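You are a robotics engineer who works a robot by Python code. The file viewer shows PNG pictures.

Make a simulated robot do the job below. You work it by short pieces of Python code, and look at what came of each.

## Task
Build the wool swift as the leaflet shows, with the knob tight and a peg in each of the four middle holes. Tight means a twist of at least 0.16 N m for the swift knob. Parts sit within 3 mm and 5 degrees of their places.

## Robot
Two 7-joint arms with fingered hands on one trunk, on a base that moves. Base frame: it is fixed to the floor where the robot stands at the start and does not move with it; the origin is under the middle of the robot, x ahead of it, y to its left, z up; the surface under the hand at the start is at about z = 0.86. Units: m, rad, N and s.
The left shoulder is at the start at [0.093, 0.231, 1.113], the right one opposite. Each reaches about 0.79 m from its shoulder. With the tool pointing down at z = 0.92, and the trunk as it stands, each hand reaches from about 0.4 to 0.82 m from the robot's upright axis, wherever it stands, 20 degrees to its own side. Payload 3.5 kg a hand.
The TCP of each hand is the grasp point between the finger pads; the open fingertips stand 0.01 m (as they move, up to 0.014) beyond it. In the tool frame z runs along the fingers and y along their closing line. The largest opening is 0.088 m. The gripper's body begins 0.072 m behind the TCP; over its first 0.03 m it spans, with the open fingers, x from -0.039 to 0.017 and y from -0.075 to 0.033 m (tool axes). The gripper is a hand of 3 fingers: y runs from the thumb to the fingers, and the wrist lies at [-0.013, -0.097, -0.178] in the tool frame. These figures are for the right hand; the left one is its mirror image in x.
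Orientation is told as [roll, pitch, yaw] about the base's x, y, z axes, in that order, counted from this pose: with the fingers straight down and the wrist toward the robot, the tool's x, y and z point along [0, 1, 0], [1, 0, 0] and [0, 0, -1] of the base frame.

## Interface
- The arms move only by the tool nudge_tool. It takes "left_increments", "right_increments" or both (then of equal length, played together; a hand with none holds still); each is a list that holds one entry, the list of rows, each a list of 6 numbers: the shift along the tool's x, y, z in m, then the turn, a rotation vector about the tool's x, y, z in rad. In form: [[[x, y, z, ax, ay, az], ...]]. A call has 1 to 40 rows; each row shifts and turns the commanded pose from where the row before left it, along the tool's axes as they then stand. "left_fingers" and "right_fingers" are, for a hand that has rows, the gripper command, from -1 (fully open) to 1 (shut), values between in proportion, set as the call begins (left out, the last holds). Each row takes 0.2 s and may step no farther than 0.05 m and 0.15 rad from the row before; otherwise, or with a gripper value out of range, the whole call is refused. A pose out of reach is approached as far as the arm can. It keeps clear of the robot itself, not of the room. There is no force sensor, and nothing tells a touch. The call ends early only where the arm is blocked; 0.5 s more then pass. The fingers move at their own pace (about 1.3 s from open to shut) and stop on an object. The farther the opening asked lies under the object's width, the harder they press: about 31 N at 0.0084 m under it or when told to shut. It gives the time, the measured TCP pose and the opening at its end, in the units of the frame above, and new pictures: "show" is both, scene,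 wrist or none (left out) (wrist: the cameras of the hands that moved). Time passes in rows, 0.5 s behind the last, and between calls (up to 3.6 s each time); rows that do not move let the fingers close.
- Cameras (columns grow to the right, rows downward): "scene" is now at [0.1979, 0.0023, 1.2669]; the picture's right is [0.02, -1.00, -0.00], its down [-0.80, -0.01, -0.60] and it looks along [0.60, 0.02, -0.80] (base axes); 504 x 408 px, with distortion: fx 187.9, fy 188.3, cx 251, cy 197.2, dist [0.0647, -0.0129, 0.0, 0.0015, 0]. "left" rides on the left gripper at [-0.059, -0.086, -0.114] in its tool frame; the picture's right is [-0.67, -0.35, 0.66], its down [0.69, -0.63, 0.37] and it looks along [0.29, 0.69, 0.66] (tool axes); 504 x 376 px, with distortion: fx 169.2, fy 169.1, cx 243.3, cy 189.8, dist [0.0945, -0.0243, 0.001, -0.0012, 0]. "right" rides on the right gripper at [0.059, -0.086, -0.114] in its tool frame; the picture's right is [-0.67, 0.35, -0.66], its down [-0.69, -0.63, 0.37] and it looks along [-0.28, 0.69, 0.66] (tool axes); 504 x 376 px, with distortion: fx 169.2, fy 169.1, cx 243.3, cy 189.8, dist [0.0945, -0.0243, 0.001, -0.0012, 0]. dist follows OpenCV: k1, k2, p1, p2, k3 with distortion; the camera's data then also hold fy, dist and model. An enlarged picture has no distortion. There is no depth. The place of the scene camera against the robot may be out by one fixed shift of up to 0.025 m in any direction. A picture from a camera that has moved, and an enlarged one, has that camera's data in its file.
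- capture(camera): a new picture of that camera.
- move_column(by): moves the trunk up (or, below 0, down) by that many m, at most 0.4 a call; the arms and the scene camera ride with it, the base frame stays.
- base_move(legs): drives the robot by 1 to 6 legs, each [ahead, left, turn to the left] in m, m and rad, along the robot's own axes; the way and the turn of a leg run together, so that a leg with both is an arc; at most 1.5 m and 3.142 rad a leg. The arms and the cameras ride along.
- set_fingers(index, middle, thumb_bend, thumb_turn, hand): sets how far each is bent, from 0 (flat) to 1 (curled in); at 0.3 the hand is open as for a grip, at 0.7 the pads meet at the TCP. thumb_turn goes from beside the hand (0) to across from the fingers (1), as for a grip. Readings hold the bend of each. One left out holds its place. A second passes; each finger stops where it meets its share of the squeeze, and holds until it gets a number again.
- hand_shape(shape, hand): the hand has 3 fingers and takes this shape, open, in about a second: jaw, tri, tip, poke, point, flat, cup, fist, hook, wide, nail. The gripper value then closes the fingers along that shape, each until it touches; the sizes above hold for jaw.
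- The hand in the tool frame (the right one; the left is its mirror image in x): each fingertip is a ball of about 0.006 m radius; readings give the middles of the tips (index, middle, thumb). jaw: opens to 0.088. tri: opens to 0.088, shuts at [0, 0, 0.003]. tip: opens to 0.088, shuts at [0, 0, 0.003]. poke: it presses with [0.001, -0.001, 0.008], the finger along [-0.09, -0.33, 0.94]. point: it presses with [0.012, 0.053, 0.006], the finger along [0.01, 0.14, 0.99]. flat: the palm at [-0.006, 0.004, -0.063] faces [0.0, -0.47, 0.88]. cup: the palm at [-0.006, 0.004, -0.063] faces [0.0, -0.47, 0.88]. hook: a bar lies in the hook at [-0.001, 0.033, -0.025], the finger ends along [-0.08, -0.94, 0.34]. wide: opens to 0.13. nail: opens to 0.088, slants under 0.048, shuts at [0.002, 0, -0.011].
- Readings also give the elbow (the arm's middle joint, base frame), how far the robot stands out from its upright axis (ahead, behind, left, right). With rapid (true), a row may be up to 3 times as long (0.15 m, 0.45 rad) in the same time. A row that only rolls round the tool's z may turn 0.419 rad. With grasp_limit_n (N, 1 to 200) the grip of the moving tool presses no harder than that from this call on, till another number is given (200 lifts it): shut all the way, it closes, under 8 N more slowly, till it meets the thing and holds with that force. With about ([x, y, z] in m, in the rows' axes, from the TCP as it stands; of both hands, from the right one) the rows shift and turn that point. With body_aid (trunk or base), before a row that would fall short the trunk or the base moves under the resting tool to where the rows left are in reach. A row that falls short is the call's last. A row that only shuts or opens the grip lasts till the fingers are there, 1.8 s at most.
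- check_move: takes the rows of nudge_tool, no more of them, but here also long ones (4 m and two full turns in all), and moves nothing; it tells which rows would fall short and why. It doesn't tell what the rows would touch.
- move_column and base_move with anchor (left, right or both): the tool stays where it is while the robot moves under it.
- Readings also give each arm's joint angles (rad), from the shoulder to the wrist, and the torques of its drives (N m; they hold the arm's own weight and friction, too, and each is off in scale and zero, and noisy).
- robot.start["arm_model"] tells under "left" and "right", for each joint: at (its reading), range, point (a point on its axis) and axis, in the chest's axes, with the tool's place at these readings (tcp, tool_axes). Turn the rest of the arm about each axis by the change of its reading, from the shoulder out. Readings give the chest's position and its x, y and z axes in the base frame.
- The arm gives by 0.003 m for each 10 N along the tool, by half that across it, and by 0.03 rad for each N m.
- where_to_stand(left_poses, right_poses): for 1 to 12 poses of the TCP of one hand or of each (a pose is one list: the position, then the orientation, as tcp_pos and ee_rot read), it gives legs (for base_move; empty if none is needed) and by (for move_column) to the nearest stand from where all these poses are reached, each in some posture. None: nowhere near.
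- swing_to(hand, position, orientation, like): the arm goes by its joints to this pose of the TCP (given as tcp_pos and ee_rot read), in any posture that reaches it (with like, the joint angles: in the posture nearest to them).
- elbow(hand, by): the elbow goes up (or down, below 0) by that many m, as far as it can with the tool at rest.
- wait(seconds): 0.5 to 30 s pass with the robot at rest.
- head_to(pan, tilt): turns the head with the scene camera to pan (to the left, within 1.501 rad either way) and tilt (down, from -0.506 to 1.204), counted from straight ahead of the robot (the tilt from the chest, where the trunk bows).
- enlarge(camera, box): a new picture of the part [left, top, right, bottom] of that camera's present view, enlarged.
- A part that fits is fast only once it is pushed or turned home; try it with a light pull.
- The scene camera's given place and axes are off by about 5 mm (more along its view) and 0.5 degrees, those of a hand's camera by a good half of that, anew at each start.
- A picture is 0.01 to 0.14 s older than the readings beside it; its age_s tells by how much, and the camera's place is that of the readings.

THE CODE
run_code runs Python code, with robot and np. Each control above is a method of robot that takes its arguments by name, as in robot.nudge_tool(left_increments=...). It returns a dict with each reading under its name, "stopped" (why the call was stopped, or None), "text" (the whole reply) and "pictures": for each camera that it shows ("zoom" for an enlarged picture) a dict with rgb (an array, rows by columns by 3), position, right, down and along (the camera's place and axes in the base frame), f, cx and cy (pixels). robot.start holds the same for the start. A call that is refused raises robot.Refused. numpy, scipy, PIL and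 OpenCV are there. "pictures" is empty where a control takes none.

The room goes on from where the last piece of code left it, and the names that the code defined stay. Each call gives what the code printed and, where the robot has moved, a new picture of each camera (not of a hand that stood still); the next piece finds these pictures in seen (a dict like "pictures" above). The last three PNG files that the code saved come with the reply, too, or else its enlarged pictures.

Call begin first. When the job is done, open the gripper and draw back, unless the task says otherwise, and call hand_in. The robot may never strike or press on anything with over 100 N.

Request:
begin()

```text
The code runs in /workdir/runs/start0.
t: 0.0
left_tcp_pos: [0.4269, 0.1931, 1.1988]
left_ee_rot: [-0.002, 0.0, 0.002]
left_opening: 0.0878
left_shape: jaw
left_bend: [0.3, 0.3, 0.3, 0.97]
left_fingertips: [[-0.0046, 0.0496, 0.0025], [0.0095, 0.0503, 0.0031], [0.0002, -0.0497, 0.0013]]
left_joint angles: [2.155, 1.419, -1.023, 2.051, 2.45, -2.14, 1.899]
left_joint torques: [7.86, 0.44, 4.25, -3.04, -0.36, -0.02, -0.02]
left_elbow: [0.2444, 0.4488, 1.2544]
right_tcp_pos: [0.4817, -0.1701, 1.1052]
right_ee_rot: [0.001, 0.002, 0.0]
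right_opening: 0.0878
right_shape: jaw
right_bend: [0.3, 0.3, 0.3, 0.97]
right_fingertips: [[0.0044, 0.049, 0.0026], [-0.0091, 0.0499, 0.0027], [-0.0003, -0.0504, 0.0007]]
right_joint angles: [2.042, 1.349, -1.239, 2.107, -2.206, 1.791, -2.454]
right_joint torques: [8.87, 0.95, 4.68, -2.28, -0.32, -0.36, 0.04]
right_elbow: [0.2703, -0.4396, 1.2354]
trunk travel left (down, up): [-0.175, 0.28]
robot x, y, heading: [0.0004, 0.0014, -0.005]
stands out: [0.547, 0.23, 0.516, 0.506]
chest position: [0.0337, -0.0002, 1.0963]
chest axes: [[0.9785, 0.0, -0.2065], [0.0, 1.0, 0.0], [0.2065, 0.0, 0.9785]]
head pan, tilt: [0.021, 0.723]
at 0 s; pictures: scene, right, left
```

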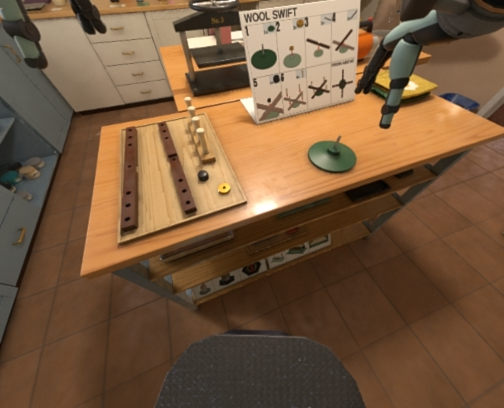

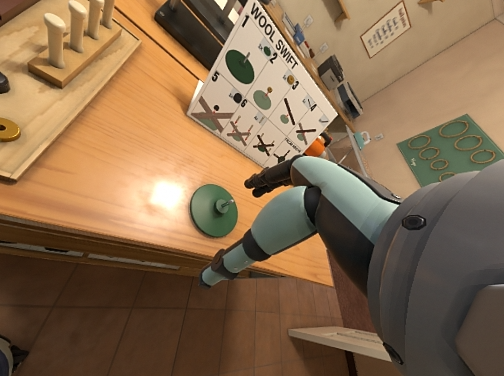

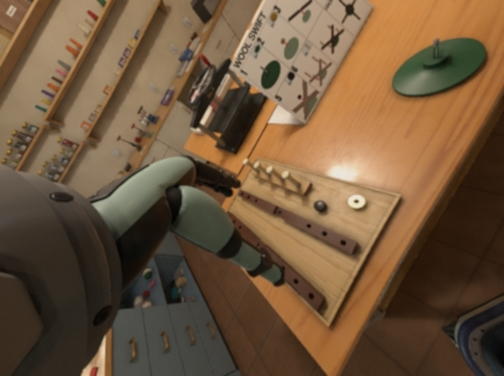

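```python
r=robot.enlarge(camera="scene", box=[235,0,370,130])
print(r["text"])
print(robot.start.keys())
r=robot.enlarge(camera="scene", box=[105,90,265,250])
r=robot.enlarge(camera="right", box=[180,0,340,170])
```

```text
3.34 times; it has an f, cx and cy of its own
dict_keys(['stopped', 'text', 't', 'left_tcp_pos', 'left_ee_rot', 'left_opening', 'left_shape', 'left_bend', 'left_fingertips', 'left_joint angles', 'left_joint torques', 'left_elbow', 'right_tcp_pos', 'right_ee_rot', 'right_opening', 'right_shape', 'right_bend', 'right_fingertips', 'right_joint angles', 'right_joint torques', 'right_elbow', 'trunk travel left (down, up)', 'robot x, y, heading', 'stands out', 'chest position', 'chest axes', 'head pan, tilt', 'pictures', 'arm_model'])
at 0 s; pictures: 002_zoom.png, 003_zoom.png, 004_zoom.png
```

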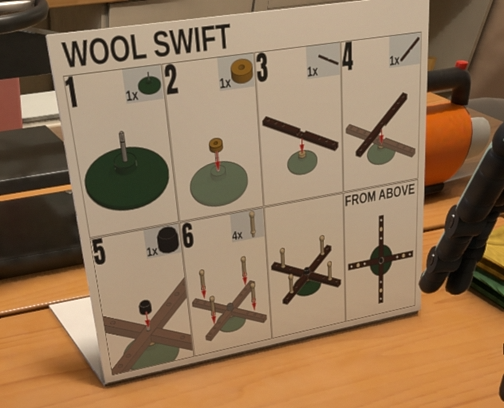

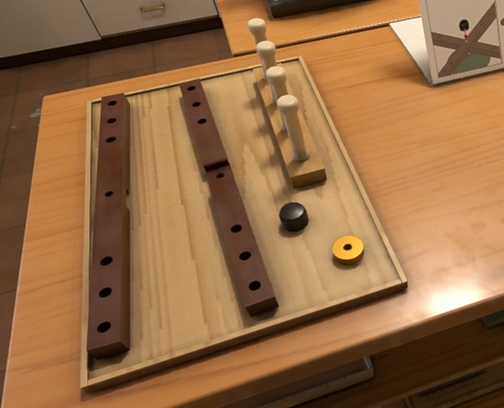

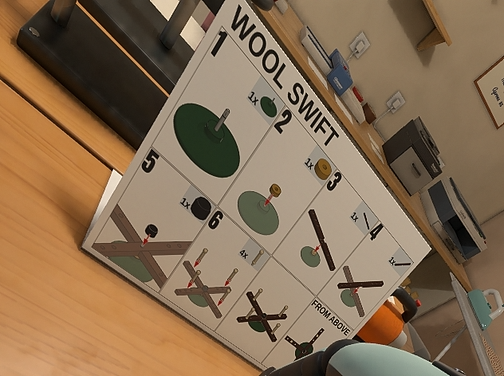

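```python
r=robot.enlarge(camera="scene", box=[265,5,345,70])
r=robot.enlarge(camera="scene", box=[245,60,325,125])
r=robot.enlarge(camera="scene", box=[295,45,375,110])
import pprint
pprint.pprint(robot.start['arm_model'])
for k,v in robot.start['pictures'].items():
    print(k,{a:b for a,b in v.items() if a!='rgb'})
```

```text
{'left': {'at': [2.15496, 1.4186, -1.02346, 2.05024, 2.45079, -2.1389, 1.89805],
          'axis': [[0.0005, -0.9553, -0.2956],
                   [-0.5528, -0.2465, 0.796],
                   [-0.3637, -0.7881, -0.4966],
                   [0.8622, -0.083, -0.4996],
                   [-0.145, 0.9047, -0.4006],
                   [-0.9158, 0.2774, -0.2906],
                   [-0.7544, 0.0003, 0.6564]],
          'point': [[0.0384, 0.173, -0.0007],
                    [0.0549, 0.2312, 0.0288],
                    [0.0878, 0.3024, 0.0737],
                    [0.1746, 0.4509, 0.1989],
                    [0.2019, 0.3802, 0.2577],
                    [0.2301, 0.2044, 0.3356],
                    [0.2716, 0.2044, 0.2995]],
          'range': [[-1.15192, 2.96706],
                    [-0.40143, 2.56563],
                    [-2.56563, 2.56563],
                    [0.03491, 2.51327],
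                    [-2.86234, 2.86234],
                    [-2.86234, 2.86234],
                    [-3.00197, 3.00197]],
          'slides': [False, False, False, False, False, False, False],
          'tcp': [0.3618, 0.1916, 0.1817],
          'tool_axes': [[-0.0007, 1.0, -0.0013],
                        [0.9783, 0.001, 0.2075],
                        [0.2075, -0.0011, -0.9782]]},
 'right': {'at': [2.04238,
                  1.34966,
                  -1.23988,
                  2.10591,
                  -2.20697,
                  1.79053,
                  -2.45481],
           'axis': [[-0.0005, -0.9553, 0.2955],
                    [0.4557, -0.2632, -0.8503],
                    [0.4428, -0.7617, 0.4731],
                    [-0.6819, 0.0565, 0.7292],
                    [0.275, 0.9437, 0.184],
                    [0.0163, 0.67, -0.7422],
                    [0.7538, 0.0004, -0.6571]],
           'point': [[0.0384, -0.173, -0.0008],
                     [0.0561, -0.2319, 0.0269],
                     [0.0961, -0.3007, 0.0697],
                     [0.2062, -0.4426, 0.1837],
                     [0.2509, -0.3657, 0.2196],
                     [0.3044, -0.1822, 0.2553],
                     [0.3458, -0.1822, 0.2192]],
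           'range': [[-1.15192, 2.96706],
                     [-0.40143, 2.56563],
                     [-2.56563, 2.56563],
                     [0.03491, 2.51327],
                     [-2.86234, 2.86234],
                     [-2.86234, 2.86234],
                     [-3.00197, 3.00197]],
           'slides': [False, False, False, False, False, False, False],
           'tcp': [0.4359, -0.1695, 0.1014],
           'tool_axes': [[0.0, 1.0, 0.0006],
                         [0.9784, -0.0002, 0.2066],
                         [0.2066, 0.0006, -0.9784]]}}
scene {'position': array([0.1979, 0.0023, 1.2669]), 'right': array([ 0.0209, -0.9998, -0.0044]), 'down': array([-0.8013, -0.0141, -0.5981]), 'along': array([ 0.5979,  0.016 , -0.8014]), 'f': 187.9, 'cx': 251.0, 'cy': 197.2, 'fy': 188.3, 'dist': array([ 0.0647, -0.0129,  0.    ,  0.0015,  0.    ]), 'model': 'radial', 'age_s': 0.047}
right {'position': array([ 0.3966, -0.1105,  1.2195]), 'right': array([ 0.3492, -0.6704,  0.6547]), 'down': array([-0.63  , -0.6851, -0.3655]), 'along': array([ 0.6936, -0.2849, -0.6616]), 'f': 169.2, 'cx': 243.3, 'cy': 189.8, 'fy': 169.1, 'dist': array([ 0.0945, -0.0243,  0.001 , -0.0012,  0.    ]), 'model': 'radial', 'age_s': 0.031}
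left {'position': array([0.3409, 0.1334, 1.3137]), 'right': array([-0.3483, -0.6712, -0.6544]), 'down': array([-0.6298,  0.6846, -0.367 ]), 'along': array([ 0.6944,  0.2843, -0.6611]), 'f': 169.2, 'cx': 243.3, 'cy': 189.8, 'fy': 169.1, 'dist': array([ 0.0945, -0.0243,  0.001 , -0.0012,  0.    ]), 'model': 'radial', 'age_s': 0.031}
at 0 s; pictures: 005_zoom.png, 006_zoom.png, 007_zoom.png
```

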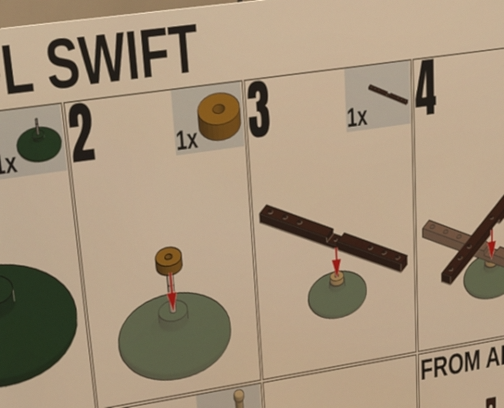

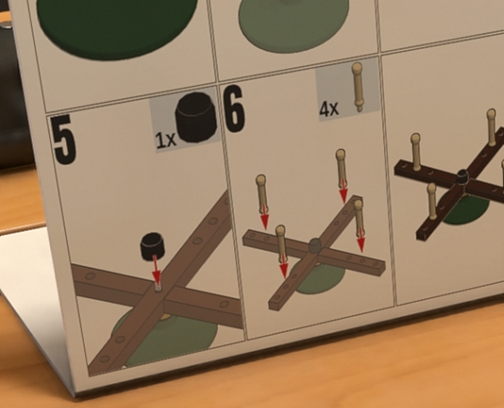

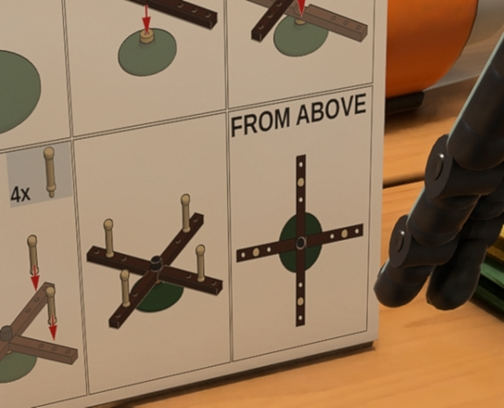

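```python
import cv2, numpy as np
from PIL import Image, ImageDraw
from scipy.spatial.transform import Rotation as Rot
np.set_printoptions(precision=4, suppress=True, linewidth=160)
def Kof(p):
    return np.array([[p['f'],0,p['cx']],[0,p.get('fy',p['f']),p['cy']],[0,0,1.]])
def Dof(p):
    d=p.get('dist',None)
    return np.zeros(5) if d is None else np.array(d,float)
def Rof(p):
    M=np.array([p['right'],p['down'],p['along']],float).T
    u,s,vt=np.linalg.svd(M); return u@vt
def ray(p,uv):
    n=cv2.undistortPointsIter(np.array([[uv]],float),Kof(p),Dof(p),None,None,(cv2.TERM_CRITERIA_COUNT|cv2.TERM_CRITERIA_EPS,100,1e-9))[0,0]
    d=Rof(p)@np.array([n[0],n[1],1.]); return np.array(p['position'],float), d/np.linalg.norm(d)
def onz(p,uv,z):
    o,d=ray(p,uv); return o+d*(z-o[2])/d[2]
def proj(p,X):
    X=np.atleast_2d(np.array(X,float)); Xc=(X-np.array(p['position']))@Rof(p)
    uv,_=cv2.projectPoints(Xc,np.zeros(3),np.zeros(3),Kof(p),Dof(p)); return uv[:,0,:]
def tri(obs):
    A=np.zeros((3,3));b=np.zeros(3);rs=[]
    for p,uv in obs:
        o,d=ray(p,uv); M=np.eye(3)-np.outer(d,d); A+=M;b+=M@o; rs.append((o,M))
    X=np.linalg.solve(A,b); return X,[float(np.linalg.norm(M@(X-o))) for o,M in rs]
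S=robot.start['pictures']
sc=S['scene']
for n,uv in dict(base=(332,156),washer=(224,188),knob=(203,176),slat1a=(129,229),slat1b=(132,129),slat2a=(190,212),slat2b=(163,123),tcornerFL=(81,275),tcornerBL=(101,126),tedge=(440,160),tfar=(400,95),leafL=(256,124),leafR=(355,101),pegblk=(207,162),pegblk2=(189,125)).items():
    print(n,onz(sc,uv,0.86))
print(tri([(sc,(224,188)),(S['left'],(357,202)),(S['right'],(6,129))]))
print(tri([(sc,(203,175)),(S['left'],(320,206))]))
print(tri([(sc,(339,136)),(S['left'],(437,41)),(S['right'],(235,201))]))
```

```text
base [ 0.6682 -0.2421  0.86  ]
washer [0.5323 0.0868 0.86  ]
knob [0.5766 0.1533 0.86  ]
slat1a [0.4031 0.2964 0.86  ]
slat1b [0.7983 0.4438 0.86  ]
slat2a [0.4519 0.1646 0.86  ]
slat2b [0.8406 0.3466 0.86  ]
tcornerFL [0.3015 0.3474 0.86  ]
tcornerBL [0.8108 0.5573 0.86  ]
tedge [ 0.6488 -0.5467  0.86  ]
tfar [ 1.0439 -0.5999  0.86  ]
leafL [ 0.844 -0.001  0.86 ]
leafR [ 1.0037 -0.4082  0.86  ]
pegblk [0.6361 0.1509 0.86  ]
pegblk2 [0.8318 0.2483 0.86  ]
(array([0.5097, 0.0871, 0.8803]), [0.006743671289364889, 0.006333052800599167, 0.0013836615551721968])
(array([0.555 , 0.1502, 0.882 ]), [0.0062470028351112135, 0.00624700283511123])
(array([ 0.6434, -0.223 ,  0.9418]), [0.007489259146635601, 0.00826944538797793, 0.0028373904017343007])
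at 0 s; pictures: none, as the robot has not moved
```

```python
for z in (0.15,0.25,0.35):
    print(z,[onz(sc,uv,z)[:2] for uv in [(255,332),(188,345),(328,345),(158,405),(367,400)]])
print('leg foot',onz(sc,(192,308),0.0), onz(sc,(366,238),0.0))
r=robot.enlarge(camera="scene", box=[300,125,365,180])
r=robot.enlarge(camera="scene", box=[130,190,400,408])
r=robot.enlarge(camera="right", box=[175,170,260,250])
print([m for m in dir(robot) if not m.startswith('_')])
```

```text
0.15 [array([ 0.2351, -0.0104]), array([0.1842, 0.2961]), array([ 0.1997, -0.3425]), array([0.0051, 0.3713]), array([ 0.0394, -0.4541])]
0.25 [array([ 0.2317, -0.0092]), array([0.1854, 0.2698]), array([ 0.1995, -0.3116]), array([0.0224, 0.3382]), array([ 0.0536, -0.4132])]
0.35 [array([ 0.2284, -0.0081]), array([0.1866, 0.2435]), array([ 0.1994, -0.2807]), array([0.0396, 0.3052]), array([ 0.0678, -0.3724])]
leg foot [0.3432 0.3513 0.    ] [ 0.7985 -0.7916  0.    ]
['Refused', 'start']
at 0 s; pictures: 008_zoom.png, 009_zoom.png, 010_zoom.png
```

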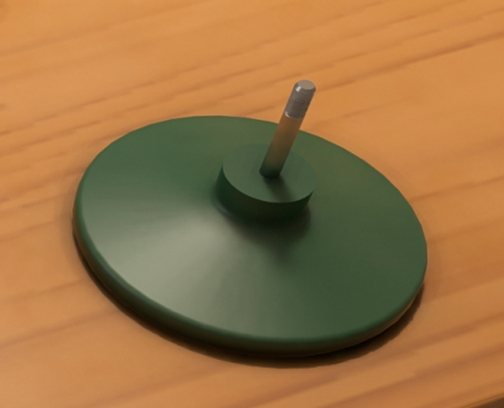

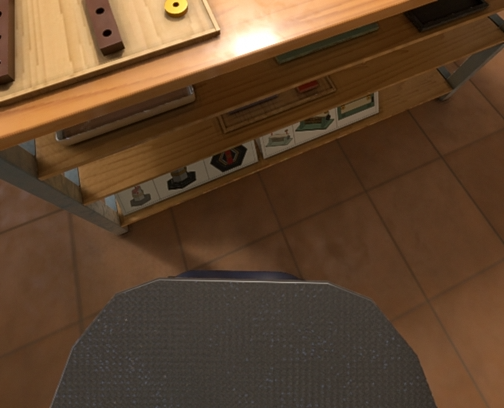

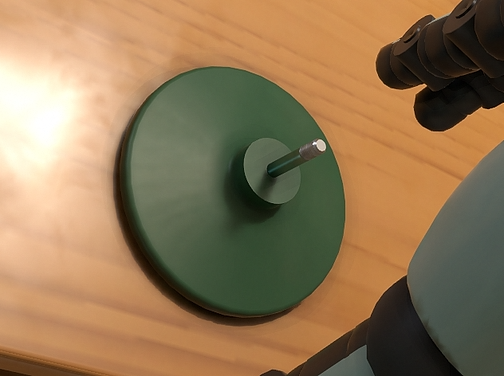

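```python
r=robot.base_move(legs=[[0,0,0.368],[0.0,-0.20,0]])
print(r['text'])
```

```text
t: 2.8
left_tcp_pos: [0.4012, 0.1474, 1.1995]
left_ee_rot: [-0.003, 0.003, 0.371]
left_opening: 0.0878
left_shape: jaw
left_bend: [0.3, 0.3, 0.3, 0.97]
left_fingertips: [[-0.0046, 0.0496, 0.0025], [0.0095, 0.0503, 0.0031], [0.0002, -0.0497, 0.0013]]
left_joint angles: [2.155, 1.419, -1.025, 2.049, 2.452, -2.14, 1.897]
left_joint torques: [8.39, -0.59, 4.19, -3.06, -0.34, 0.09, 0.02]
left_elbow: [0.1359, 0.3224, 1.2557]
right_tcp_pos: [0.5828, -0.1688, 1.1054]
right_ee_rot: [-0.002, 0.0, 0.369]
right_opening: 0.0879
right_shape: jaw
right_bend: [0.3, 0.3, 0.3, 0.97]
right_fingertips: [[0.0044, 0.049, 0.0026], [-0.0091, 0.0499, 0.0027], [-0.0003, -0.0504, 0.0007]]
right_joint angles: [2.042, 1.349, -1.239, 2.105, -2.206, 1.791, -2.456]
right_joint torques: [8.61, 1.88, 4.58, -2.15, -0.33, -0.26, 0.06]
right_elbow: [0.4869, -0.4998, 1.2343]
trunk travel left (down, up): [-0.175, 0.28]
robot x, y, heading: [0.0735, -0.1852, 0.372]
stands out: [0.547, 0.265, 0.519, 0.503]
chest position: [0.1032, -0.1723, 1.0965]
chest axes: [[0.9128, 0.3522, -0.2065], [-0.3605, 0.9328, -0.0026], [0.1917, 0.0768, 0.9784]]
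head pan, tilt: [0.021, 0.723]
at 3 s; pictures: scene, right, left
```

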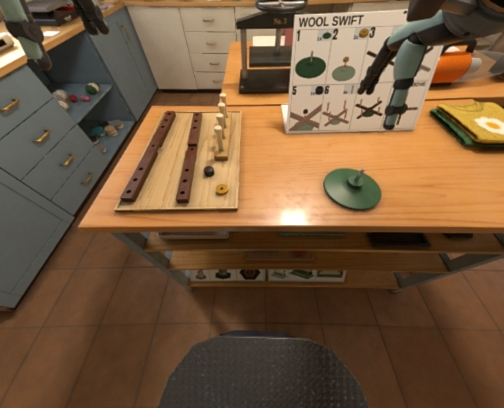

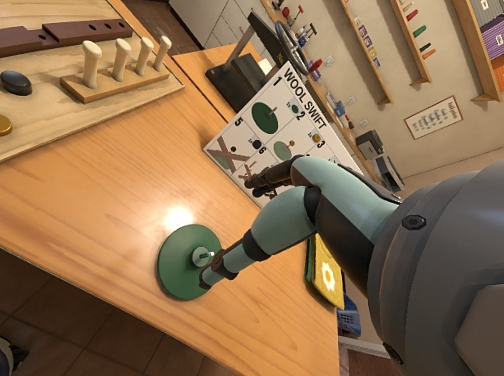

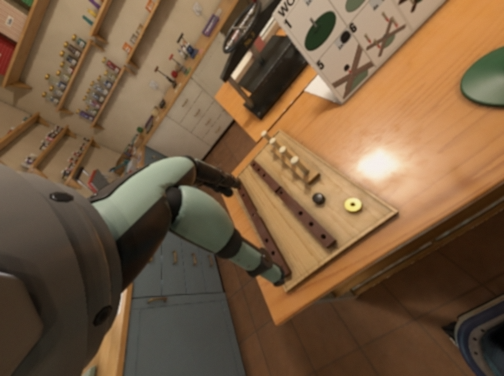

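```python
R0=np.array([[0,1,0],[1,0,0],[0,0,-1.]]).T
H=0.367
RT=Rot.from_euler('z',H).as_matrix()
def W(u,v=None,z=None):
    return RT@(np.array([u,v,z],float) if v is not None else np.array(u,float))
def T(X): return np.array(X,float)@RT
def rpy2R(e): return Rot.from_euler('xyz',e).as_matrix()@R0
def R2rpy(R): return Rot.from_matrix(R@R0.T).as_euler('xyz')
def RTab(yaw_deg,pitch_deg=0,roll_deg=0):
    # tool orientation: pitch (about own lateral axis), then yaw in the table frame
    return RT@Rot.from_euler('xyz',np.radians([roll_deg,pitch_deg,yaw_deg])).as_matrix()@R0
ST={}
LOG=[]
def upd(r):
    for k,v in r.items():
        if k not in('pictures','text'): ST[k]=v
    LOG.append({k:v for k,v in r.items() if k not in('pictures',)})
    return r
upd(r)
def pose(h): return np.array(ST[h+'_tcp_pos'],float), rpy2R(ST[h+'_ee_rot'])
CMD={h:pose(h) for h in('left','right')}
def mkrows(p,R,wps,step=0.03,astep=0.12):
    rows=[]
    for (p1,R1) in wps:
        rv=Rot.from_matrix(R.T@R1).as_rotvec()
        n=int(max(1,np.ceil(np.linalg.norm(p1-p)/step-1e-6),np.ceil(np.linalg.norm(rv)/astep-1e-6)))
        dp=(p1-p)/n; dR=Rot.from_rotvec(rv/n).as_matrix()
        for i in range(n):
            rows.append([float(x) for x in list(R.T@dp)+list(rv/n)]); R=R@dR
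        p=p1;R=R1
    return rows
def show(h):
    p,R=pose(h); e=np.degrees(Rot.from_matrix(RT.T@R@R0.T).as_euler('xyz'))
    pc,Rc=CMD[h]
    print(h,'T',T(p),'rpy',e.round(2),'open',ST[h+'_opening'],'err mm',(T(p-pc)*1000).round(1),'rot',np.degrees(T(Rot.from_matrix(R@Rc.T).as_rotvec())).round(2),'q',ST[h+'_joint angles'])
def path(h,wps,step=0.03,astep=0.12,fingers=None,quiet=False,hold=0,**kw):
    p,R=CMD[h]
    wps=[(np.array(a,float),b) for a,b in wps]
    rows=mkrows(p,R,wps,step,astep)+[[0.]*6]*hold
    while rows:
        a={h+'_increments':[rows[:40]]}; rows=rows[40:]
        if fingers is not None: a[h+'_fingers']=fingers
        a.update(kw)
        r=upd(robot.nudge_tool(**a))
        if r['stopped']:
            print('STOPPED',r['stopped']); CMD[h]=pose(h); show(h); return r
    CMD[h]=wps[-1]
    if not quiet: show(h)
    return r
def goto(h,pT=None,R=None,**kw):
    p=CMD[h][0] if pT is None else W(pT)
    R=CMD[h][1] if R is None else R
    return path(h,[(p,R)],**kw)
def rel(h,dT,**kw): return path(h,[(CMD[h][0]+W(dT),CMD[h][1])],**kw)
def chk(h,wps):
    p,R=CMD[h]
    rows=mkrows(p,R,[(W(a),b) for a,b in wps],step=0.2,astep=0.6)
    r=robot.check_move(**{h+'_increments':[rows]}); print(r['text']); return r
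show('left');show('right')
sc=seen['scene']
for n,uv in dict(spindletop=((363,171),0.945),washer=((223,188),0.88),knob=((209,171),0.89),slat1a=((128,198),0.885),slat1b=((171,112),0.885),slat2a=((182,199),0.885),slat2b=((197,113),0.885),peg1=((218,129),0.96),peg4=((223,95),0.96),leafL=((287,133),0.86),leafR=((414,130),0.86),edge=((80,227),0.86),edge2=((500,229),0.86)).items():
    print(n,T(onz(sc,uv[0],uv[1])))
print(T([0.0735,-0.1852,0]))
r=chk('left',[([0.50,-0.11,1.0],RTab(-45)),([0.50,-0.11,0.88],RTab(-45)),([0.50,-0.11,1.0],RTab(-45)),([0.51,-0.45,1.0],RTab(-60))])
print(r.keys())
r=chk('left',[([0.66,0.11,1.0],RTab(-90)),([0.66,0.11,0.88],RTab(-90))])
r=chk('left',[([0.66,-0.01,1.0],RTab(-90)),([0.66,-0.01,0.88],RTab(-90)),([0.66,-0.01,1.0],RTab(-90)),([0.51,-0.45,1.0],RTab(-90))])
```

```text
left T [ 0.4274 -0.0064  1.1995] rpy [-0.17  0.17  0.23] open 0.0878 err mm [0. 0. 0.] rot [0. 0. 0.] q [2.155, 1.419, -1.025, 2.049, 2.452, -2.14, 1.897]
right T [ 0.4834 -0.3667  1.1054] rpy [-0.11  0.    0.11] open 0.0879 err mm [0. 0. 0.] rot [0. 0. 0.] q [2.042, 1.349, -1.239, 2.105, -2.206, 1.791, -2.456]
spindletop [ 0.5193 -0.4466  0.945 ]
washer [ 0.5154 -0.1121  0.88  ]
knob [ 0.5672 -0.0686  0.89  ]
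slat1a [0.4737 0.1173 0.885 ]
slat1b [0.8705 0.1192 0.885 ]
slat2a [ 0.4734 -0.0149  0.885 ]
slat2b [0.8683 0.0226 0.885 ]
peg1 [ 0.659  -0.0924  0.96  ]
peg4 [ 0.8478 -0.0858  0.96  ]
leafL [ 0.7897 -0.3089  0.86  ]
leafR [ 0.8026 -0.7427  0.86  ]
edge [0.4061 0.211  0.86  ]
edge2 [ 0.4245 -0.7476  0.86  ]
[ 0.0022 -0.1992  0.    ]
left hand would fall short: row 6 (row 6: the arm would meet the other arm; short by 0.06 m and 0.052 rad; the last pose is in reach with the trunk moved by 0.1 m; with body_aid the robot looks for a place from which the rows are in reach)
left fingertips at the last pose, as now bent (base frame): [[0.671, -0.273, 0.997], [0.681, -0.263, 0.996], [0.598, -0.207, 0.998]]
dict_keys(['stopped', 'text', 'left hand would fall short', 'left fingertips at the last pose, as now bent (base frame)', 'pictures'])
left hand would fall short: row 3, 4 (row 3: the arm is stretched; short by 0.014 m and 0.07 rad; the last pose is in reach with the trunk moved by -0.15 m; with body_aid the robot looks for a place from which the rows are in reach)
left fingertips at the last pose, as now bent (base frame): [[0.589, 0.291, 0.878], [0.603, 0.295, 0.878], [0.558, 0.385, 0.88]]
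left hand would fall short: row 8 (row 8: the arm would meet the other arm; short by 0.054 m and 0.0 rad; no clear posture reaches the last pose from here; it does with the base 0.0 m ahead and -0.1 to the left; it does with the tool turned by [-0.209, -0.471, 0.0] rad about the base axes; with body_aid the robot looks for a place from which the rows are in reach)
left fingertips at the last pose, as now bent (base frame): [[0.649, -0.286, 0.997], [0.663, -0.282, 0.996], [0.619, -0.192, 0.998]]
at 3 s; pictures: scene
```

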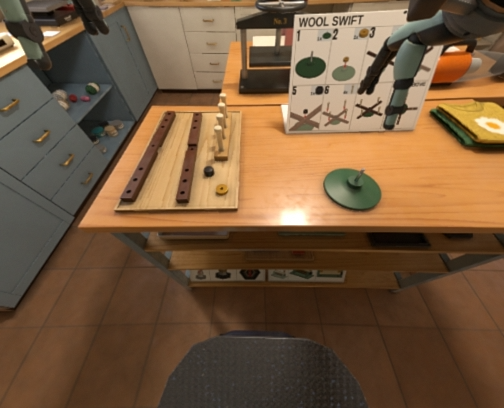

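```python
import time
t0=time.time()
z=robot.enlarge(camera="left", box=[250,120,418,245])
print(time.time()-t0, z['text'], z.keys()); zz=z['pictures']['zoom']; print({a:b for a,b in zz.items() if a!='rgb'},zz['rgb'].shape)
print({a:b for a,b in seen['left'].items() if a!='rgb'})
c=robot.capture(camera='left'); print(c.keys(), c['text']); print({a:b for a,b in c['pictures']['left'].items() if a!='rgb'})
p,R=pose('left'); print(R.T@(zz['position']-p), R.T@Rof(zz))
p,R=pose('right'); print(R.T@(seen['right']['position']-p), R.T@Rof(seen['right']))
AM=robot.start['arm_model']
def fk(h,q,full=False):
    m=AM[h]; Rm=np.eye(3); t=np.zeros(3); pts=[];axs=[]
    for i in range(7):
        a=np.array(m['axis'][i]);a/=np.linalg.norm(a); c=np.array(m['point'][i])
        pts.append(Rm@c+t); axs.append(Rm@a)
        Ri=Rot.from_rotvec(a*(q[i]-m['at'][i])).as_matrix()
        t=Rm@(c-Ri@c)+t; Rm=Rm@Ri
    C=np.array(ST['chest axes']).T; c0=np.array(ST['chest position'])
    p=C@(Rm@np.array(m['tcp'])+t)+c0; R=C@Rm@np.array(m['tool_axes']).T
    if full: return p,R,np.array(pts)@C.T+c0,np.array(axs)@C.T
    return p,R
for h in('left','right'):
    p,R=fk(h,ST[h+'_joint angles']); print(p-pose(h)[0],Rot.from_matrix(R@pose(h)[1].T).as_rotvec())
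```

```text
0.5791864395141602 3.05 times; it has an f, cx and cy of its own dict_keys(['stopped', 'text', '3.05 times; it has an f, cx and cy of its own', 'pictures'])
{'position': array([0.341 , 0.0628, 1.3137]), 'right': array([-0.083 , -0.7528, -0.6529]), 'down': array([-0.8353,  0.4099, -0.3664]), 'along': array([ 0.5434,  0.515 , -0.6628]), 'f': 515.4, 'cx': -8.4, 'cy': 209.8, 'age_s': 0.026} (376, 504, 3)
{'position': array([0.341 , 0.0628, 1.3137]), 'right': array([-0.083 , -0.7528, -0.6529]), 'down': array([-0.8353,  0.4099, -0.3664]), 'along': array([ 0.5434,  0.515 , -0.6628]), 'f': 169.2, 'cx': 243.3, 'cy': 189.8, 'fy': 169.1, 'dist': array([ 0.0945, -0.0243,  0.001 , -0.0012,  0.    ]), 'model': 'radial', 'age_s': 0.026}
dict_keys(['stopped', 'text', 'taken', 'pictures']) taken
{'position': array([0.341 , 0.0628, 1.3137]), 'right': array([-0.083 , -0.7528, -0.6529]), 'down': array([-0.8353,  0.4099, -0.3664]), 'along': array([ 0.5434,  0.515 , -0.6628]), 'f': 169.2, 'cx': 243.3, 'cy': 189.8, 'fy': 169.1, 'dist': array([ 0.0945, -0.0243,  0.001 , -0.0012,  0.    ]), 'model': 'radial', 'age_s': 0.026}
[-0.0574 -0.0871 -0.1138] [[-0.6696  0.6859  0.2849]
 [-0.3483 -0.6288  0.6952]
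 [ 0.656   0.3662  0.6599]]
[ 0.0595 -0.0859 -0.1138] [[-0.671  -0.6844 -0.2851]
 [ 0.35   -0.6314  0.6919]
 [-0.6536  0.3645  0.6633]]
[-0.002   0.0009 -0.0007] [ 0.0011 -0.0018 -0.0006]
[-0.0013 -0.0001  0.0008] [-0.0001  0.001   0.0004]
at 3 s; pictures: 017_zoom.png
```

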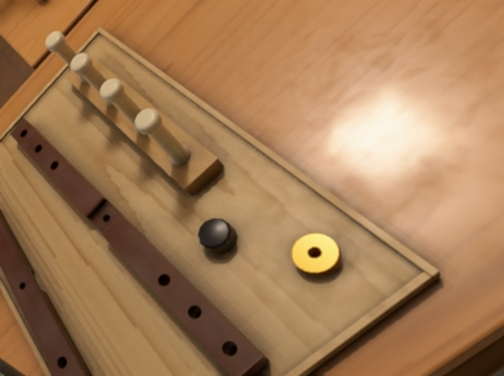

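```python
def zoom(cam,box):
    return robot.enlarge(camera=cam,box=[int(round(b)) for b in box])['pictures']['zoom']
def cap(cam): return robot.capture(camera=cam)['pictures'][cam]
def mosaic(cam,n=3):
    w,h=(504,408) if cam=='scene' else (504,376)
    tiles=[]
    for j in range(n):
        for i in range(n):
            tiles.append(zoom(cam,[i*w/n,j*h/n,(i+1)*w/n,(j+1)*h/n]))
    return tiles
def save(img,name,scale=1):
    im=Image.fromarray(np.ascontiguousarray(img))
    if scale!=1: im=im.resize((int(im.width*scale),int(im.height*scale)),Image.BICUBIC)
    im.save(name)
CAL=[]
def calshot(cam):
    c=cap(cam); CAL.append(dict(cam=cam,full=c,tiles=mosaic(cam),pose=pose(cam) if cam!='scene' else None,cmd=CMD.get(cam)))
goto('right',[0.47,-0.60,1.10],RTab(0))
goto('left',[0.50,-0.05,1.10],RTab(0))
calshot('left');calshot('right');calshot('scene')
for p,R in [([0.55,-0.10,1.04],RTab(-30)),([0.58,0.02,1.05],RTab(-70)),([0.56,-0.02,1.06],RTab(-40,-25))]:
    goto('left',p,R); calshot('left')
save(np.vstack([np.hstack([c['full']['rgb'][:376] for c in CAL[:3]]),np.hstack([c['full']['rgb'][:376] for c in CAL[3:6]])]),'a.png')
```

```text
right T [ 0.4711 -0.602   1.0981] rpy [-0.06 -0.29 -0.63] open 0.0879 err mm [ 1.1 -2.  -1.9] rot [-0.06 -0.29 -0.63] q [0.648, 2.114, -0.194, 1.918, -1.609, 1.216, -3.009]
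left T [ 0.4985 -0.0515  1.0986] rpy [-0.11  0.23  0.23] open 0.0878 err mm [-1.5 -1.5 -1.4] rot [-0.12  0.23  0.23] q [1.895, 1.222, -1.07, 2.042, 2.032, -1.934, 1.881]
left T [ 0.5498 -0.1018  1.0401] rpy [  0.34   0.17 -30.08] open 0.0878 err mm [-0.2 -1.8  0.1] rot [ 0.38 -0.02 -0.08] q [1.59, 1.012, -0.883, 1.843, 1.81, -1.642, 1.143]
left T [0.5796 0.0174 1.0496] rpy [  0.17  -0.52 -70.3 ] open 0.0878 err mm [-0.4 -2.6 -0.4] rot [-0.43 -0.34 -0.3 ] q [1.422, 1.084, -0.623, 1.4, 2.382, -1.808, -0.01]
left T [ 0.5576 -0.0223  1.0606] rpy [  0.17 -24.98 -40.16] open 0.0878 err mm [-2.4 -2.3  0.6] rot [ 0.13 -0.09 -0.09] q [1.054, 1.243, -0.398, 2.005, 1.651, -1.103, 0.559]
at 13 s; pictures: scene, right, left, a.png
```

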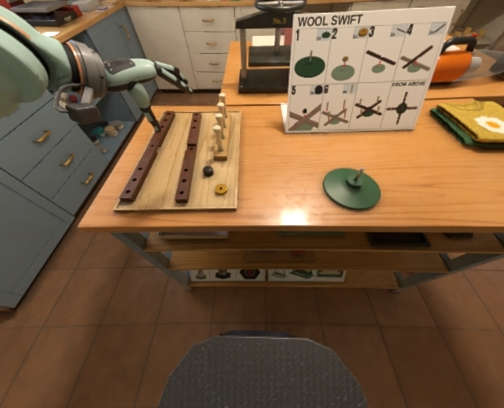

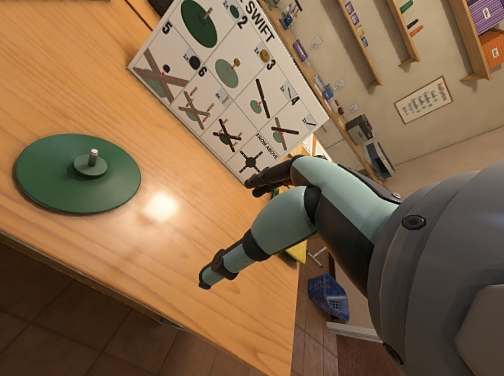

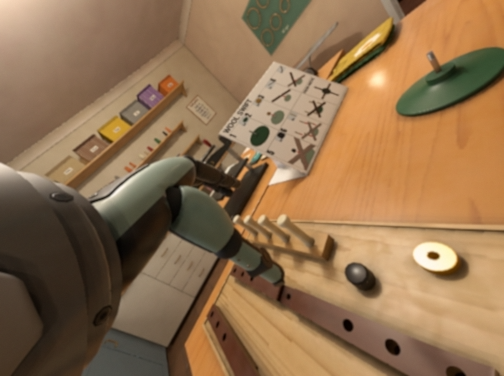

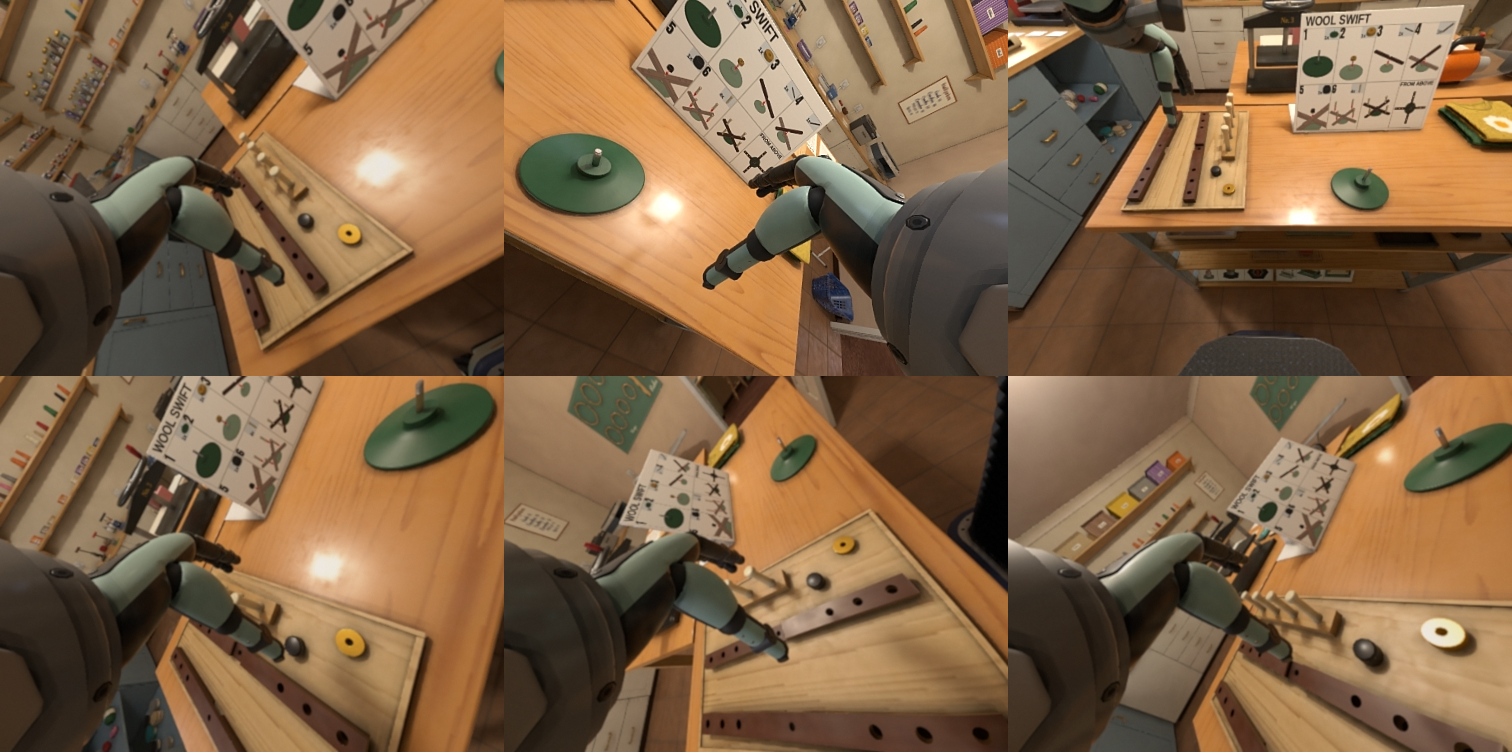

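```python
for p,R in [([0.50,0.06,1.00],RTab(-20)),([0.50,-0.03,1.0],RTab(25)),([0.46,-0.08,1.02],RTab(-10,15)),([0.52,-0.25,1.04],RTab(-30,0,-20)),([0.55,-0.32,1.02],RTab(-40,0,0)),([0.50,-0.05,1.04],RTab(-20,0,20))]:
    goto('left',p,R); calshot('left')
goto('left',[0.48,0.10,1.10],RTab(-20))
for p,R in [([0.52,-0.55,1.02],RTab(30)),([0.58,-0.52,1.03],RTab(70)),([0.54,-0.36,1.03],RTab(45,-20)),([0.56,-0.22,1.03],RTab(40)),([0.50,-0.27,1.0],RTab(10,0,20)),([0.48,-0.50,1.02],RTab(0,12,-15)),([0.48,-0.52,1.03],RTab(-25))]:
    goto('right',p,R); calshot('right')
goto('right',[0.47,-0.62,1.10],RTab(0))
ims=[c['full']['rgb'][:376] for c in CAL[6:18]]
save(np.vstack([np.hstack(ims[i:i+4]) for i in (0,4,8)]),'a.png',0.75)
```

```text
left T [0.4991 0.0588 1.    ] rpy [  0.34  -0.29 -20.  ] open 0.0878 err mm [-0.9 -1.2  0. ] rot [ 0.23 -0.39  0.  ] q [1.103, 1.497, -0.576, 2.126, 1.805, -1.447, 1.021]
left T [ 0.4995 -0.031   1.0013] rpy [ 0.23 -0.17 25.21] open 0.0878 err mm [-0.5 -1.   1.3] rot [ 0.28 -0.06  0.21] q [1.723, 1.131, -1.164, 2.145, 1.948, -2.208, 2.548]
left T [ 0.4592 -0.0814  1.0186] rpy [  0.11  14.67 -10.03] open 0.0878 err mm [-0.8 -1.4 -1.4] rot [ 0.05 -0.35 -0.06] q [1.623, 1.059, -0.909, 2.072, 2.143, -2.068, 1.866]
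left T [ 0.5199 -0.2496  1.0401] rpy [-19.6    0.17 -29.91] open 0.0878 err mm [-0.1  0.4  0.1] rot [ 0.44 -0.05  0.09] q [1.494, 0.564, -0.667, 1.723, 1.71, -1.747, 1.421]
left T [ 0.5475 -0.322   1.0198] rpy [  0.     0.29 -40.28] open 0.0878 err mm [-2.5 -2.  -0.2] rot [ 0.18  0.22 -0.28] q [1.679, 0.309, -0.82, 1.391, 1.548, -1.765, 1.129]
left T [ 0.4993 -0.0511  1.0399] rpy [ 20.    -0.11 -20.23] open 0.0878 err mm [-0.7 -1.1 -0.1] rot [-0.04 -0.11 -0.23] q [1.597, 1.059, -0.885, 2.159, 1.847, -2.171, 1.618]
left T [0.4796 0.0987 1.0984] rpy [  0.06  -0.   -20.23] open 0.0878 err mm [-0.4 -1.3 -1.6] rot [ 0.05 -0.02 -0.23] q [1.131, 1.555, -0.298, 1.993, 2.169, -1.754, 0.977]
right T [ 0.4702 -0.6021  1.0988] rpy [-0.06 -0.29 -0.63] open 0.0879 err mm [-49.8 -52.1  78.8] rot [  0.02  -0.3  -30.63] q [0.656, 2.115, -0.208, 1.925, -1.609, 1.211, -3.004]
right T [ 0.4702 -0.6021  1.0989] rpy [-0.06 -0.29 -0.63] open 0.0879 err mm [-109.8  -82.1   68.9] rot [  0.12  -0.29 -70.63] q [0.656, 2.115, -0.208, 1.925, -1.609, 1.211, -3.004]
right T [ 0.6086 -0.5096  1.0996] rpy [ -0.23 -20.05 -25.61] open 0.0876 err mm [  68.6 -149.6   69.6] rot [ -0.22  -0.09 -70.69] q [-0.473, 2.562, 0.757, 1.733, -2.201, 1.157, -1.906]
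right T [ 0.6443 -0.5032  1.0978] rpy [  0.57 -14.78 -27.04] open 0.0876 err mm [  84.3 -283.2   67.8] rot [  2.37 -15.49 -66.58] q [-1.037, 2.557, 1.506, 1.456, -2.429, 1.496, -2.3]
right T [ 0.5828 -0.4723  1.0511] rpy [ 28.07 -12.55 -57.7 ] open 0.0876 err mm [  82.8 -202.3   51.1] rot [  2.43 -15.57 -66.41] q [-0.815, 2.492, 1.147, 1.92, -2.567, 1.564, -1.25]
right T [ 0.3657 -0.5442  1.0255] rpy [ -5.21   0.63 -65.66] open 0.0876 err mm [-114.3  -44.2    5.5] rot [  2.16 -15.68 -66.35] q [-0.401, 2.154, 0.927, 2.316, -2.339, 2.264, -1.843]
right T [ 0.3448 -0.5522  1.0323] rpy [ 13.98  -5.96 -92.65] open 0.0876 err mm [-135.2  -32.2    2.3] rot [  2.28 -15.9  -66.51] q [-0.333, 2.169, 0.892, 2.466, -2.499, 2.506, -1.326]
right T [ 0.3316 -0.5544  1.0381] rpy [ 13.46  -6.59 -89.61] open 0.0876 err mm [-138.4   65.6  -61.9] rot [  5.45 -15.64 -88.28] q [-0.522, 2.086, 1.129, 2.512, -2.707, 2.719, -1.555]
at 35 s; pictures: scene, right, left, a.png
```

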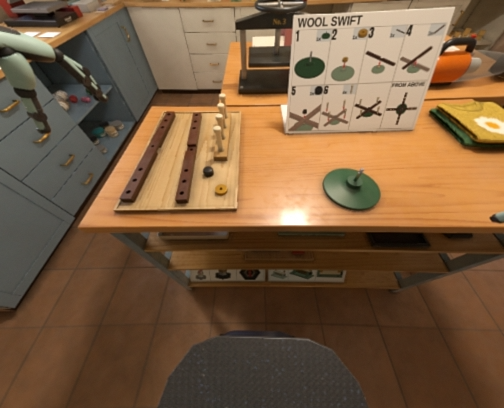

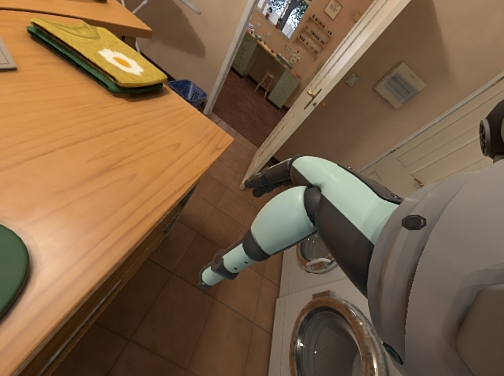

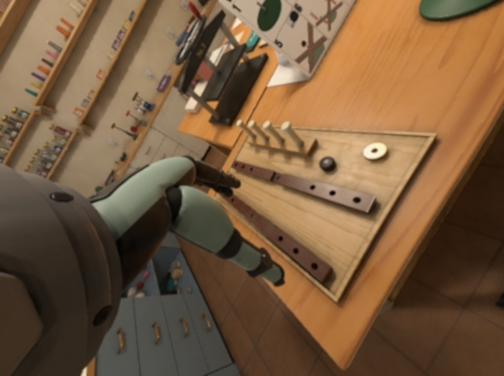

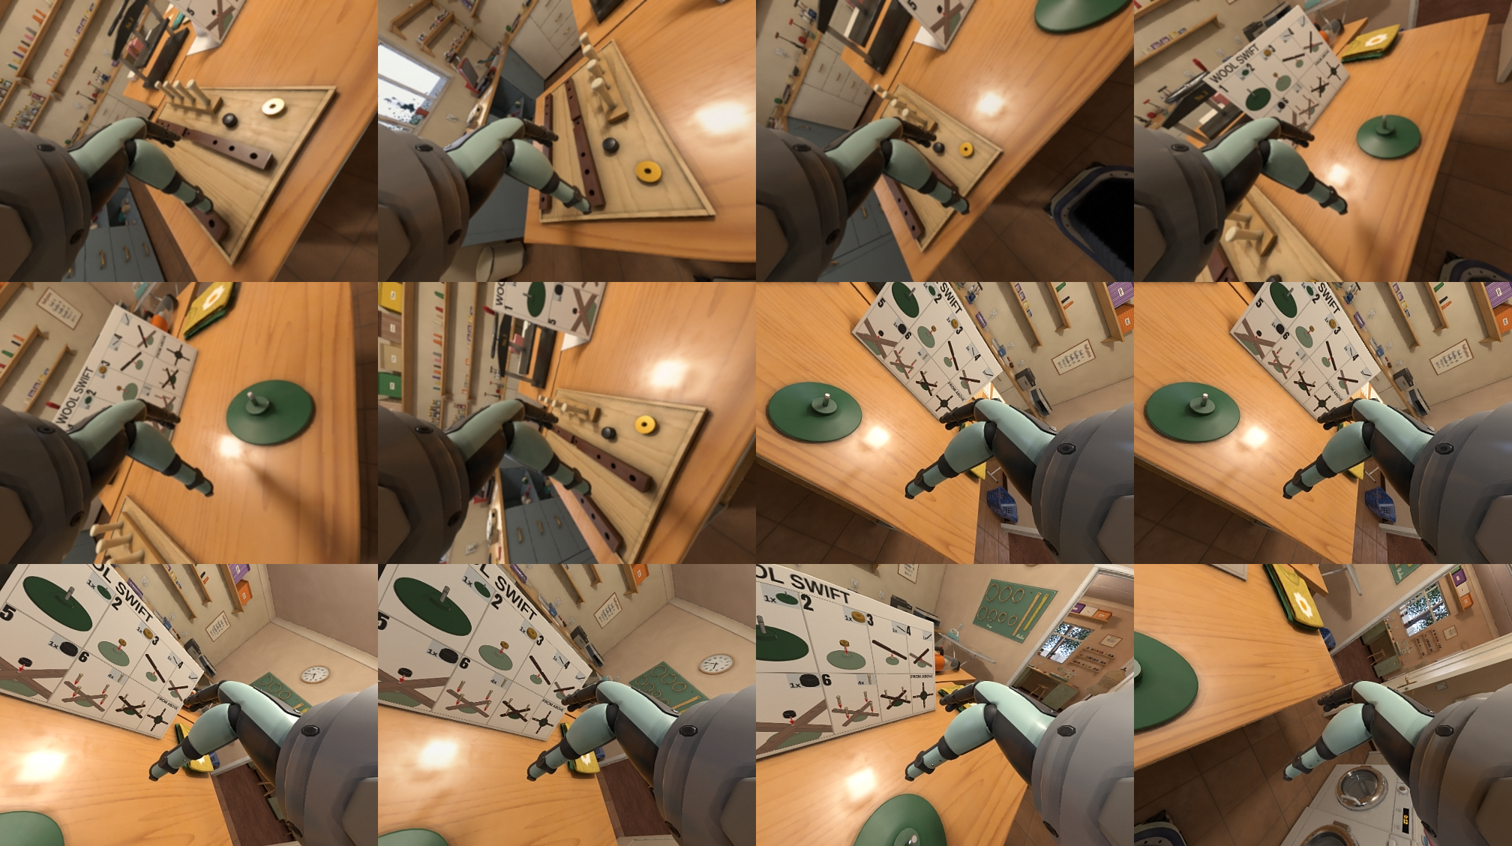

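```python
for l in LOG[-8:]:
    print([ (k,v) for k,v in l.items() if k not in robot.start.keys()], l['stopped'])
print(LOG[-8]['text'])
print(LOG[-1]['text'])
```

```text
[('right hand out of reach, approached as far as the arm can', 'row 1 (row 1: joint 7 at its end (1 is at the shoulder); short by 0.019 m and 0.105 rad)'), ("right joints allow a turn about the tool's z of", [2.094, 0.0])] None
[('right hand out of reach, approached as far as the arm can', 'row 1 (row 1: joint 7 at its end (1 is at the shoulder); short by 0.011 m and 0.122 rad)'), ("right joints allow a turn about the tool's z of", [2.094, 0.0])] None
[("right joints allow a turn about the tool's z of", [0.349, -0.698])] None
[('right hand out of reach, approached as far as the arm can', 'row 2 (row 2: joint 2 at its end (1 is at the shoulder); short by 0.019 m and 0.052 rad)'), ("right joints allow a turn about the tool's z of", [0.0, -0.524])] None
[("right joints allow a turn about the tool's z of", [0.349, -1.396])] None
[("right joints allow a turn about the tool's z of", [4.712, -1.222])] None
[("right joints allow a turn about the tool's z of", [4.189, -0.175])] None
[('right hand out of reach, approached as far as the arm can', 'row 1 (row 1: joint 4 at its end (1 is at the shoulder); short by 0.009 m and 0.035 rad)'), ("right joints allow a turn about the tool's z of", [4.189, 0.0])] None
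t: 26.5
left_tcp_pos: [0.4123, 0.2641, 1.0984]
left_ee_rot: [0.002, 0.001, 0.013]
left_opening: 0.0878
left_shape: jaw
left_bend: [0.3, 0.3, 0.3, 0.97]
left_fingertips: [[-0.0046, 0.0496, 0.0025], [0.0095, 0.0503, 0.0031], [0.0002, -0.0497, 0.0013]]
left_joint angles: [1.131, 1.555, -0.298, 1.993, 2.169, -1.754, 0.977]
left_joint torques: [7.69, 7.39, 5.26, -1.39, -0.08, 0.2, 0.0]
left_elbow: [0.0783, 0.3673, 1.1414]
right_tcp_pos: [0.6549, -0.3933, 1.0988]
right_ee_rot: [-0.001, -0.005, 0.356]
right_opening: 0.0879
right_shape: jaw
right_bend: [0.3, 0.3, 0.3, 0.97]
right_fingertips: [[0.0044, 0.049, 0.0026], [-0.0091, 0.0499, 0.0027], [-0.0003, -0.0504, 0.0007]]
right_joint angles: [0.656, 2.115, -0.208, 1.925, -1.609, 1.211, -3.004]
right_joint torques: [4.74, 8.46, 5.16, -2.36, 0.01, -0.41, 0.12]
right_elbow: [0.3431, -0.6195, 1.2413]
right hand out of reach, approached as far as the arm can: row 1 (row 1: joint 7 at its end (1 is at the shoulder); short by 0.019 m and 0.105 rad)
right joints allow a turn about the tool's z of: [2.094, 0.0]
trunk travel left (down, up): [-0.175, 0.28]
robot x, y, heading: [0.0734, -0.1852, 0.372]
stands out: [0.546, 0.265, 0.582, 0.574]
chest position: [0.1032, -0.1755, 1.0963]
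chest axes: [[0.9128, 0.3528, -0.2057], [-0.3605, 0.9328, 0.0], [0.1919, 0.0741, 0.9786]]
head pan, tilt: [0.021, 0.723]
t: 35.2
left_tcp_pos: [0.4124, 0.2648, 1.0969]
left_ee_rot: [0.003, 0.002, 0.013]
left_opening: 0.0878
left_shape: jaw
left_bend: [0.3, 0.3, 0.3, 0.97]
left_fingertips: [[-0.0046, 0.0496, 0.0025], [0.0095, 0.0503, 0.0031], [0.0002, -0.0497, 0.0013]]
left_joint angles: [1.127, 1.555, -0.298, 1.995, 2.168, -1.751, 0.977]
left_joint torques: [8.3, 7.55, 5.23, -1.51, -0.02, 0.2, 0.05]
left_elbow: [0.078, 0.3676, 1.1399]
right_tcp_pos: [0.5084, -0.3985, 1.0381]
right_ee_rot: [0.235, -0.115, -1.197]
right_opening: 0.0876
right_shape: jaw
right_bend: [0.3, 0.3, 0.3, 0.97]
right_fingertips: [[0.0044, 0.049, 0.0026], [-0.0091, 0.0499, 0.0027], [-0.0003, -0.0504, 0.0007]]
right_joint angles: [-0.522, 2.086, 1.129, 2.512, -2.707, 2.719, -1.555]
right_joint torques: [3.86, 3.09, 4.07, -2.52, -0.21, -0.24, 0.11]
right_elbow: [0.3879, -0.5934, 1.2338]
right hand out of reach, approached as far as the arm can: row 1 (row 1: joint 4 at its end (1 is at the shoulder); short by 0.009 m and 0.035 rad)
right joints allow a turn about the tool's z of: [4.189, 0.0]
trunk travel left (down, up): [-0.175, 0.28]
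robot x, y, heading: [0.0734, -0.1852, 0.372]
stands out: [0.546, 0.265, 0.583, 0.564]
chest position: [0.1027, -0.1741, 1.0967]
chest axes: [[0.9128, 0.3527, -0.2059], [-0.3605, 0.9328, -0.0002], [0.192, 0.0744, 0.9786]]
head pan, tilt: [0.021, 0.723]
at 35 s; pictures: none, as the robot has not moved
```

```python
BASEKEYS=set(robot.start.keys())
class Short(Exception): pass
def extras(r): return {k:v for k,v in r.items() if k not in BASEKEYS}
def isshort(r): return bool(r['stopped']) or any(('out of reach' in k) or ('short' in k) or ('block' in k) for k in extras(r))
def path(h,wps,step=0.03,astep=0.12,fingers=None,quiet=False,hold=0,tol=0.008,**kw):
    p,R=CMD[h]
    wps=[(np.array(a,float),b) for a,b in wps]
    rows=mkrows(p,R,wps,step,astep)+[[0.]*6]*hold
    while rows:
        a={h+'_increments':[rows[:40]]}; rows=rows[40:]
        if fingers is not None: a[h+'_fingers']=fingers
        a.update(kw)
        r=upd(robot.nudge_tool(**a))
        ex={k:v for k,v in extras(r).items() if 'joints allow' not in k}
        if ex: print('EXTRA',ex)
        if isshort(r):
            CMD[h]=pose(h); show(h); raise Short(str(r['stopped'])+str(extras(r)))
    CMD[h]=wps[-1]
    if not quiet: show(h)
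    pm,Rm=pose(h)
    if np.linalg.norm(pm-CMD[h][0])>tol or Rot.from_matrix(Rm.T@CMD[h][1]).magnitude()>0.06:
        show(h); raise Short('pose differs from command')
    return r
def swing(h,pT,R,like=None):
    a=dict(hand=h,position=[float(x) for x in W(pT)],orientation=[float(x) for x in R2rpy(R)])
    if like is not None: a['like']=[float(x) for x in like]
    r=upd(robot.swing_to(**a)); print(r['stopped'],extras(r))
    CMD[h]=(W(pT),R)
    if isshort(r): CMD[h]=pose(h)
    show(h); return r
CMD['right']=pose('right')
goto('right',[0.38,-0.56,1.15],RTab(-70))
swing('right',[0.46,-0.52,1.15],RTab(20),like=[1.13,1.555,-0.298,1.993,2.169,-1.754,0.977])
```

```text
right T [ 0.3794 -0.5601  1.1514] rpy [ -0.34   0.4  -69.61] open 0.0876 err mm [-0.6 -0.1  1.4] rot [0.26 0.46 0.39] q [0.026, 2.208, 0.777, 2.033, -2.402, 2.553, -2.272]
None {}
right T [ 0.4593 -0.5207  1.151 ] rpy [ 0.29 -0.11 20.23] open 0.0877 err mm [-0.7 -0.7  1. ] rot [ 0.31 -0.01  0.23] q [1.239, 1.672, -0.314, 1.918, 2.353, -1.817, 0.935]
at 42 s; pictures: scene, right
```

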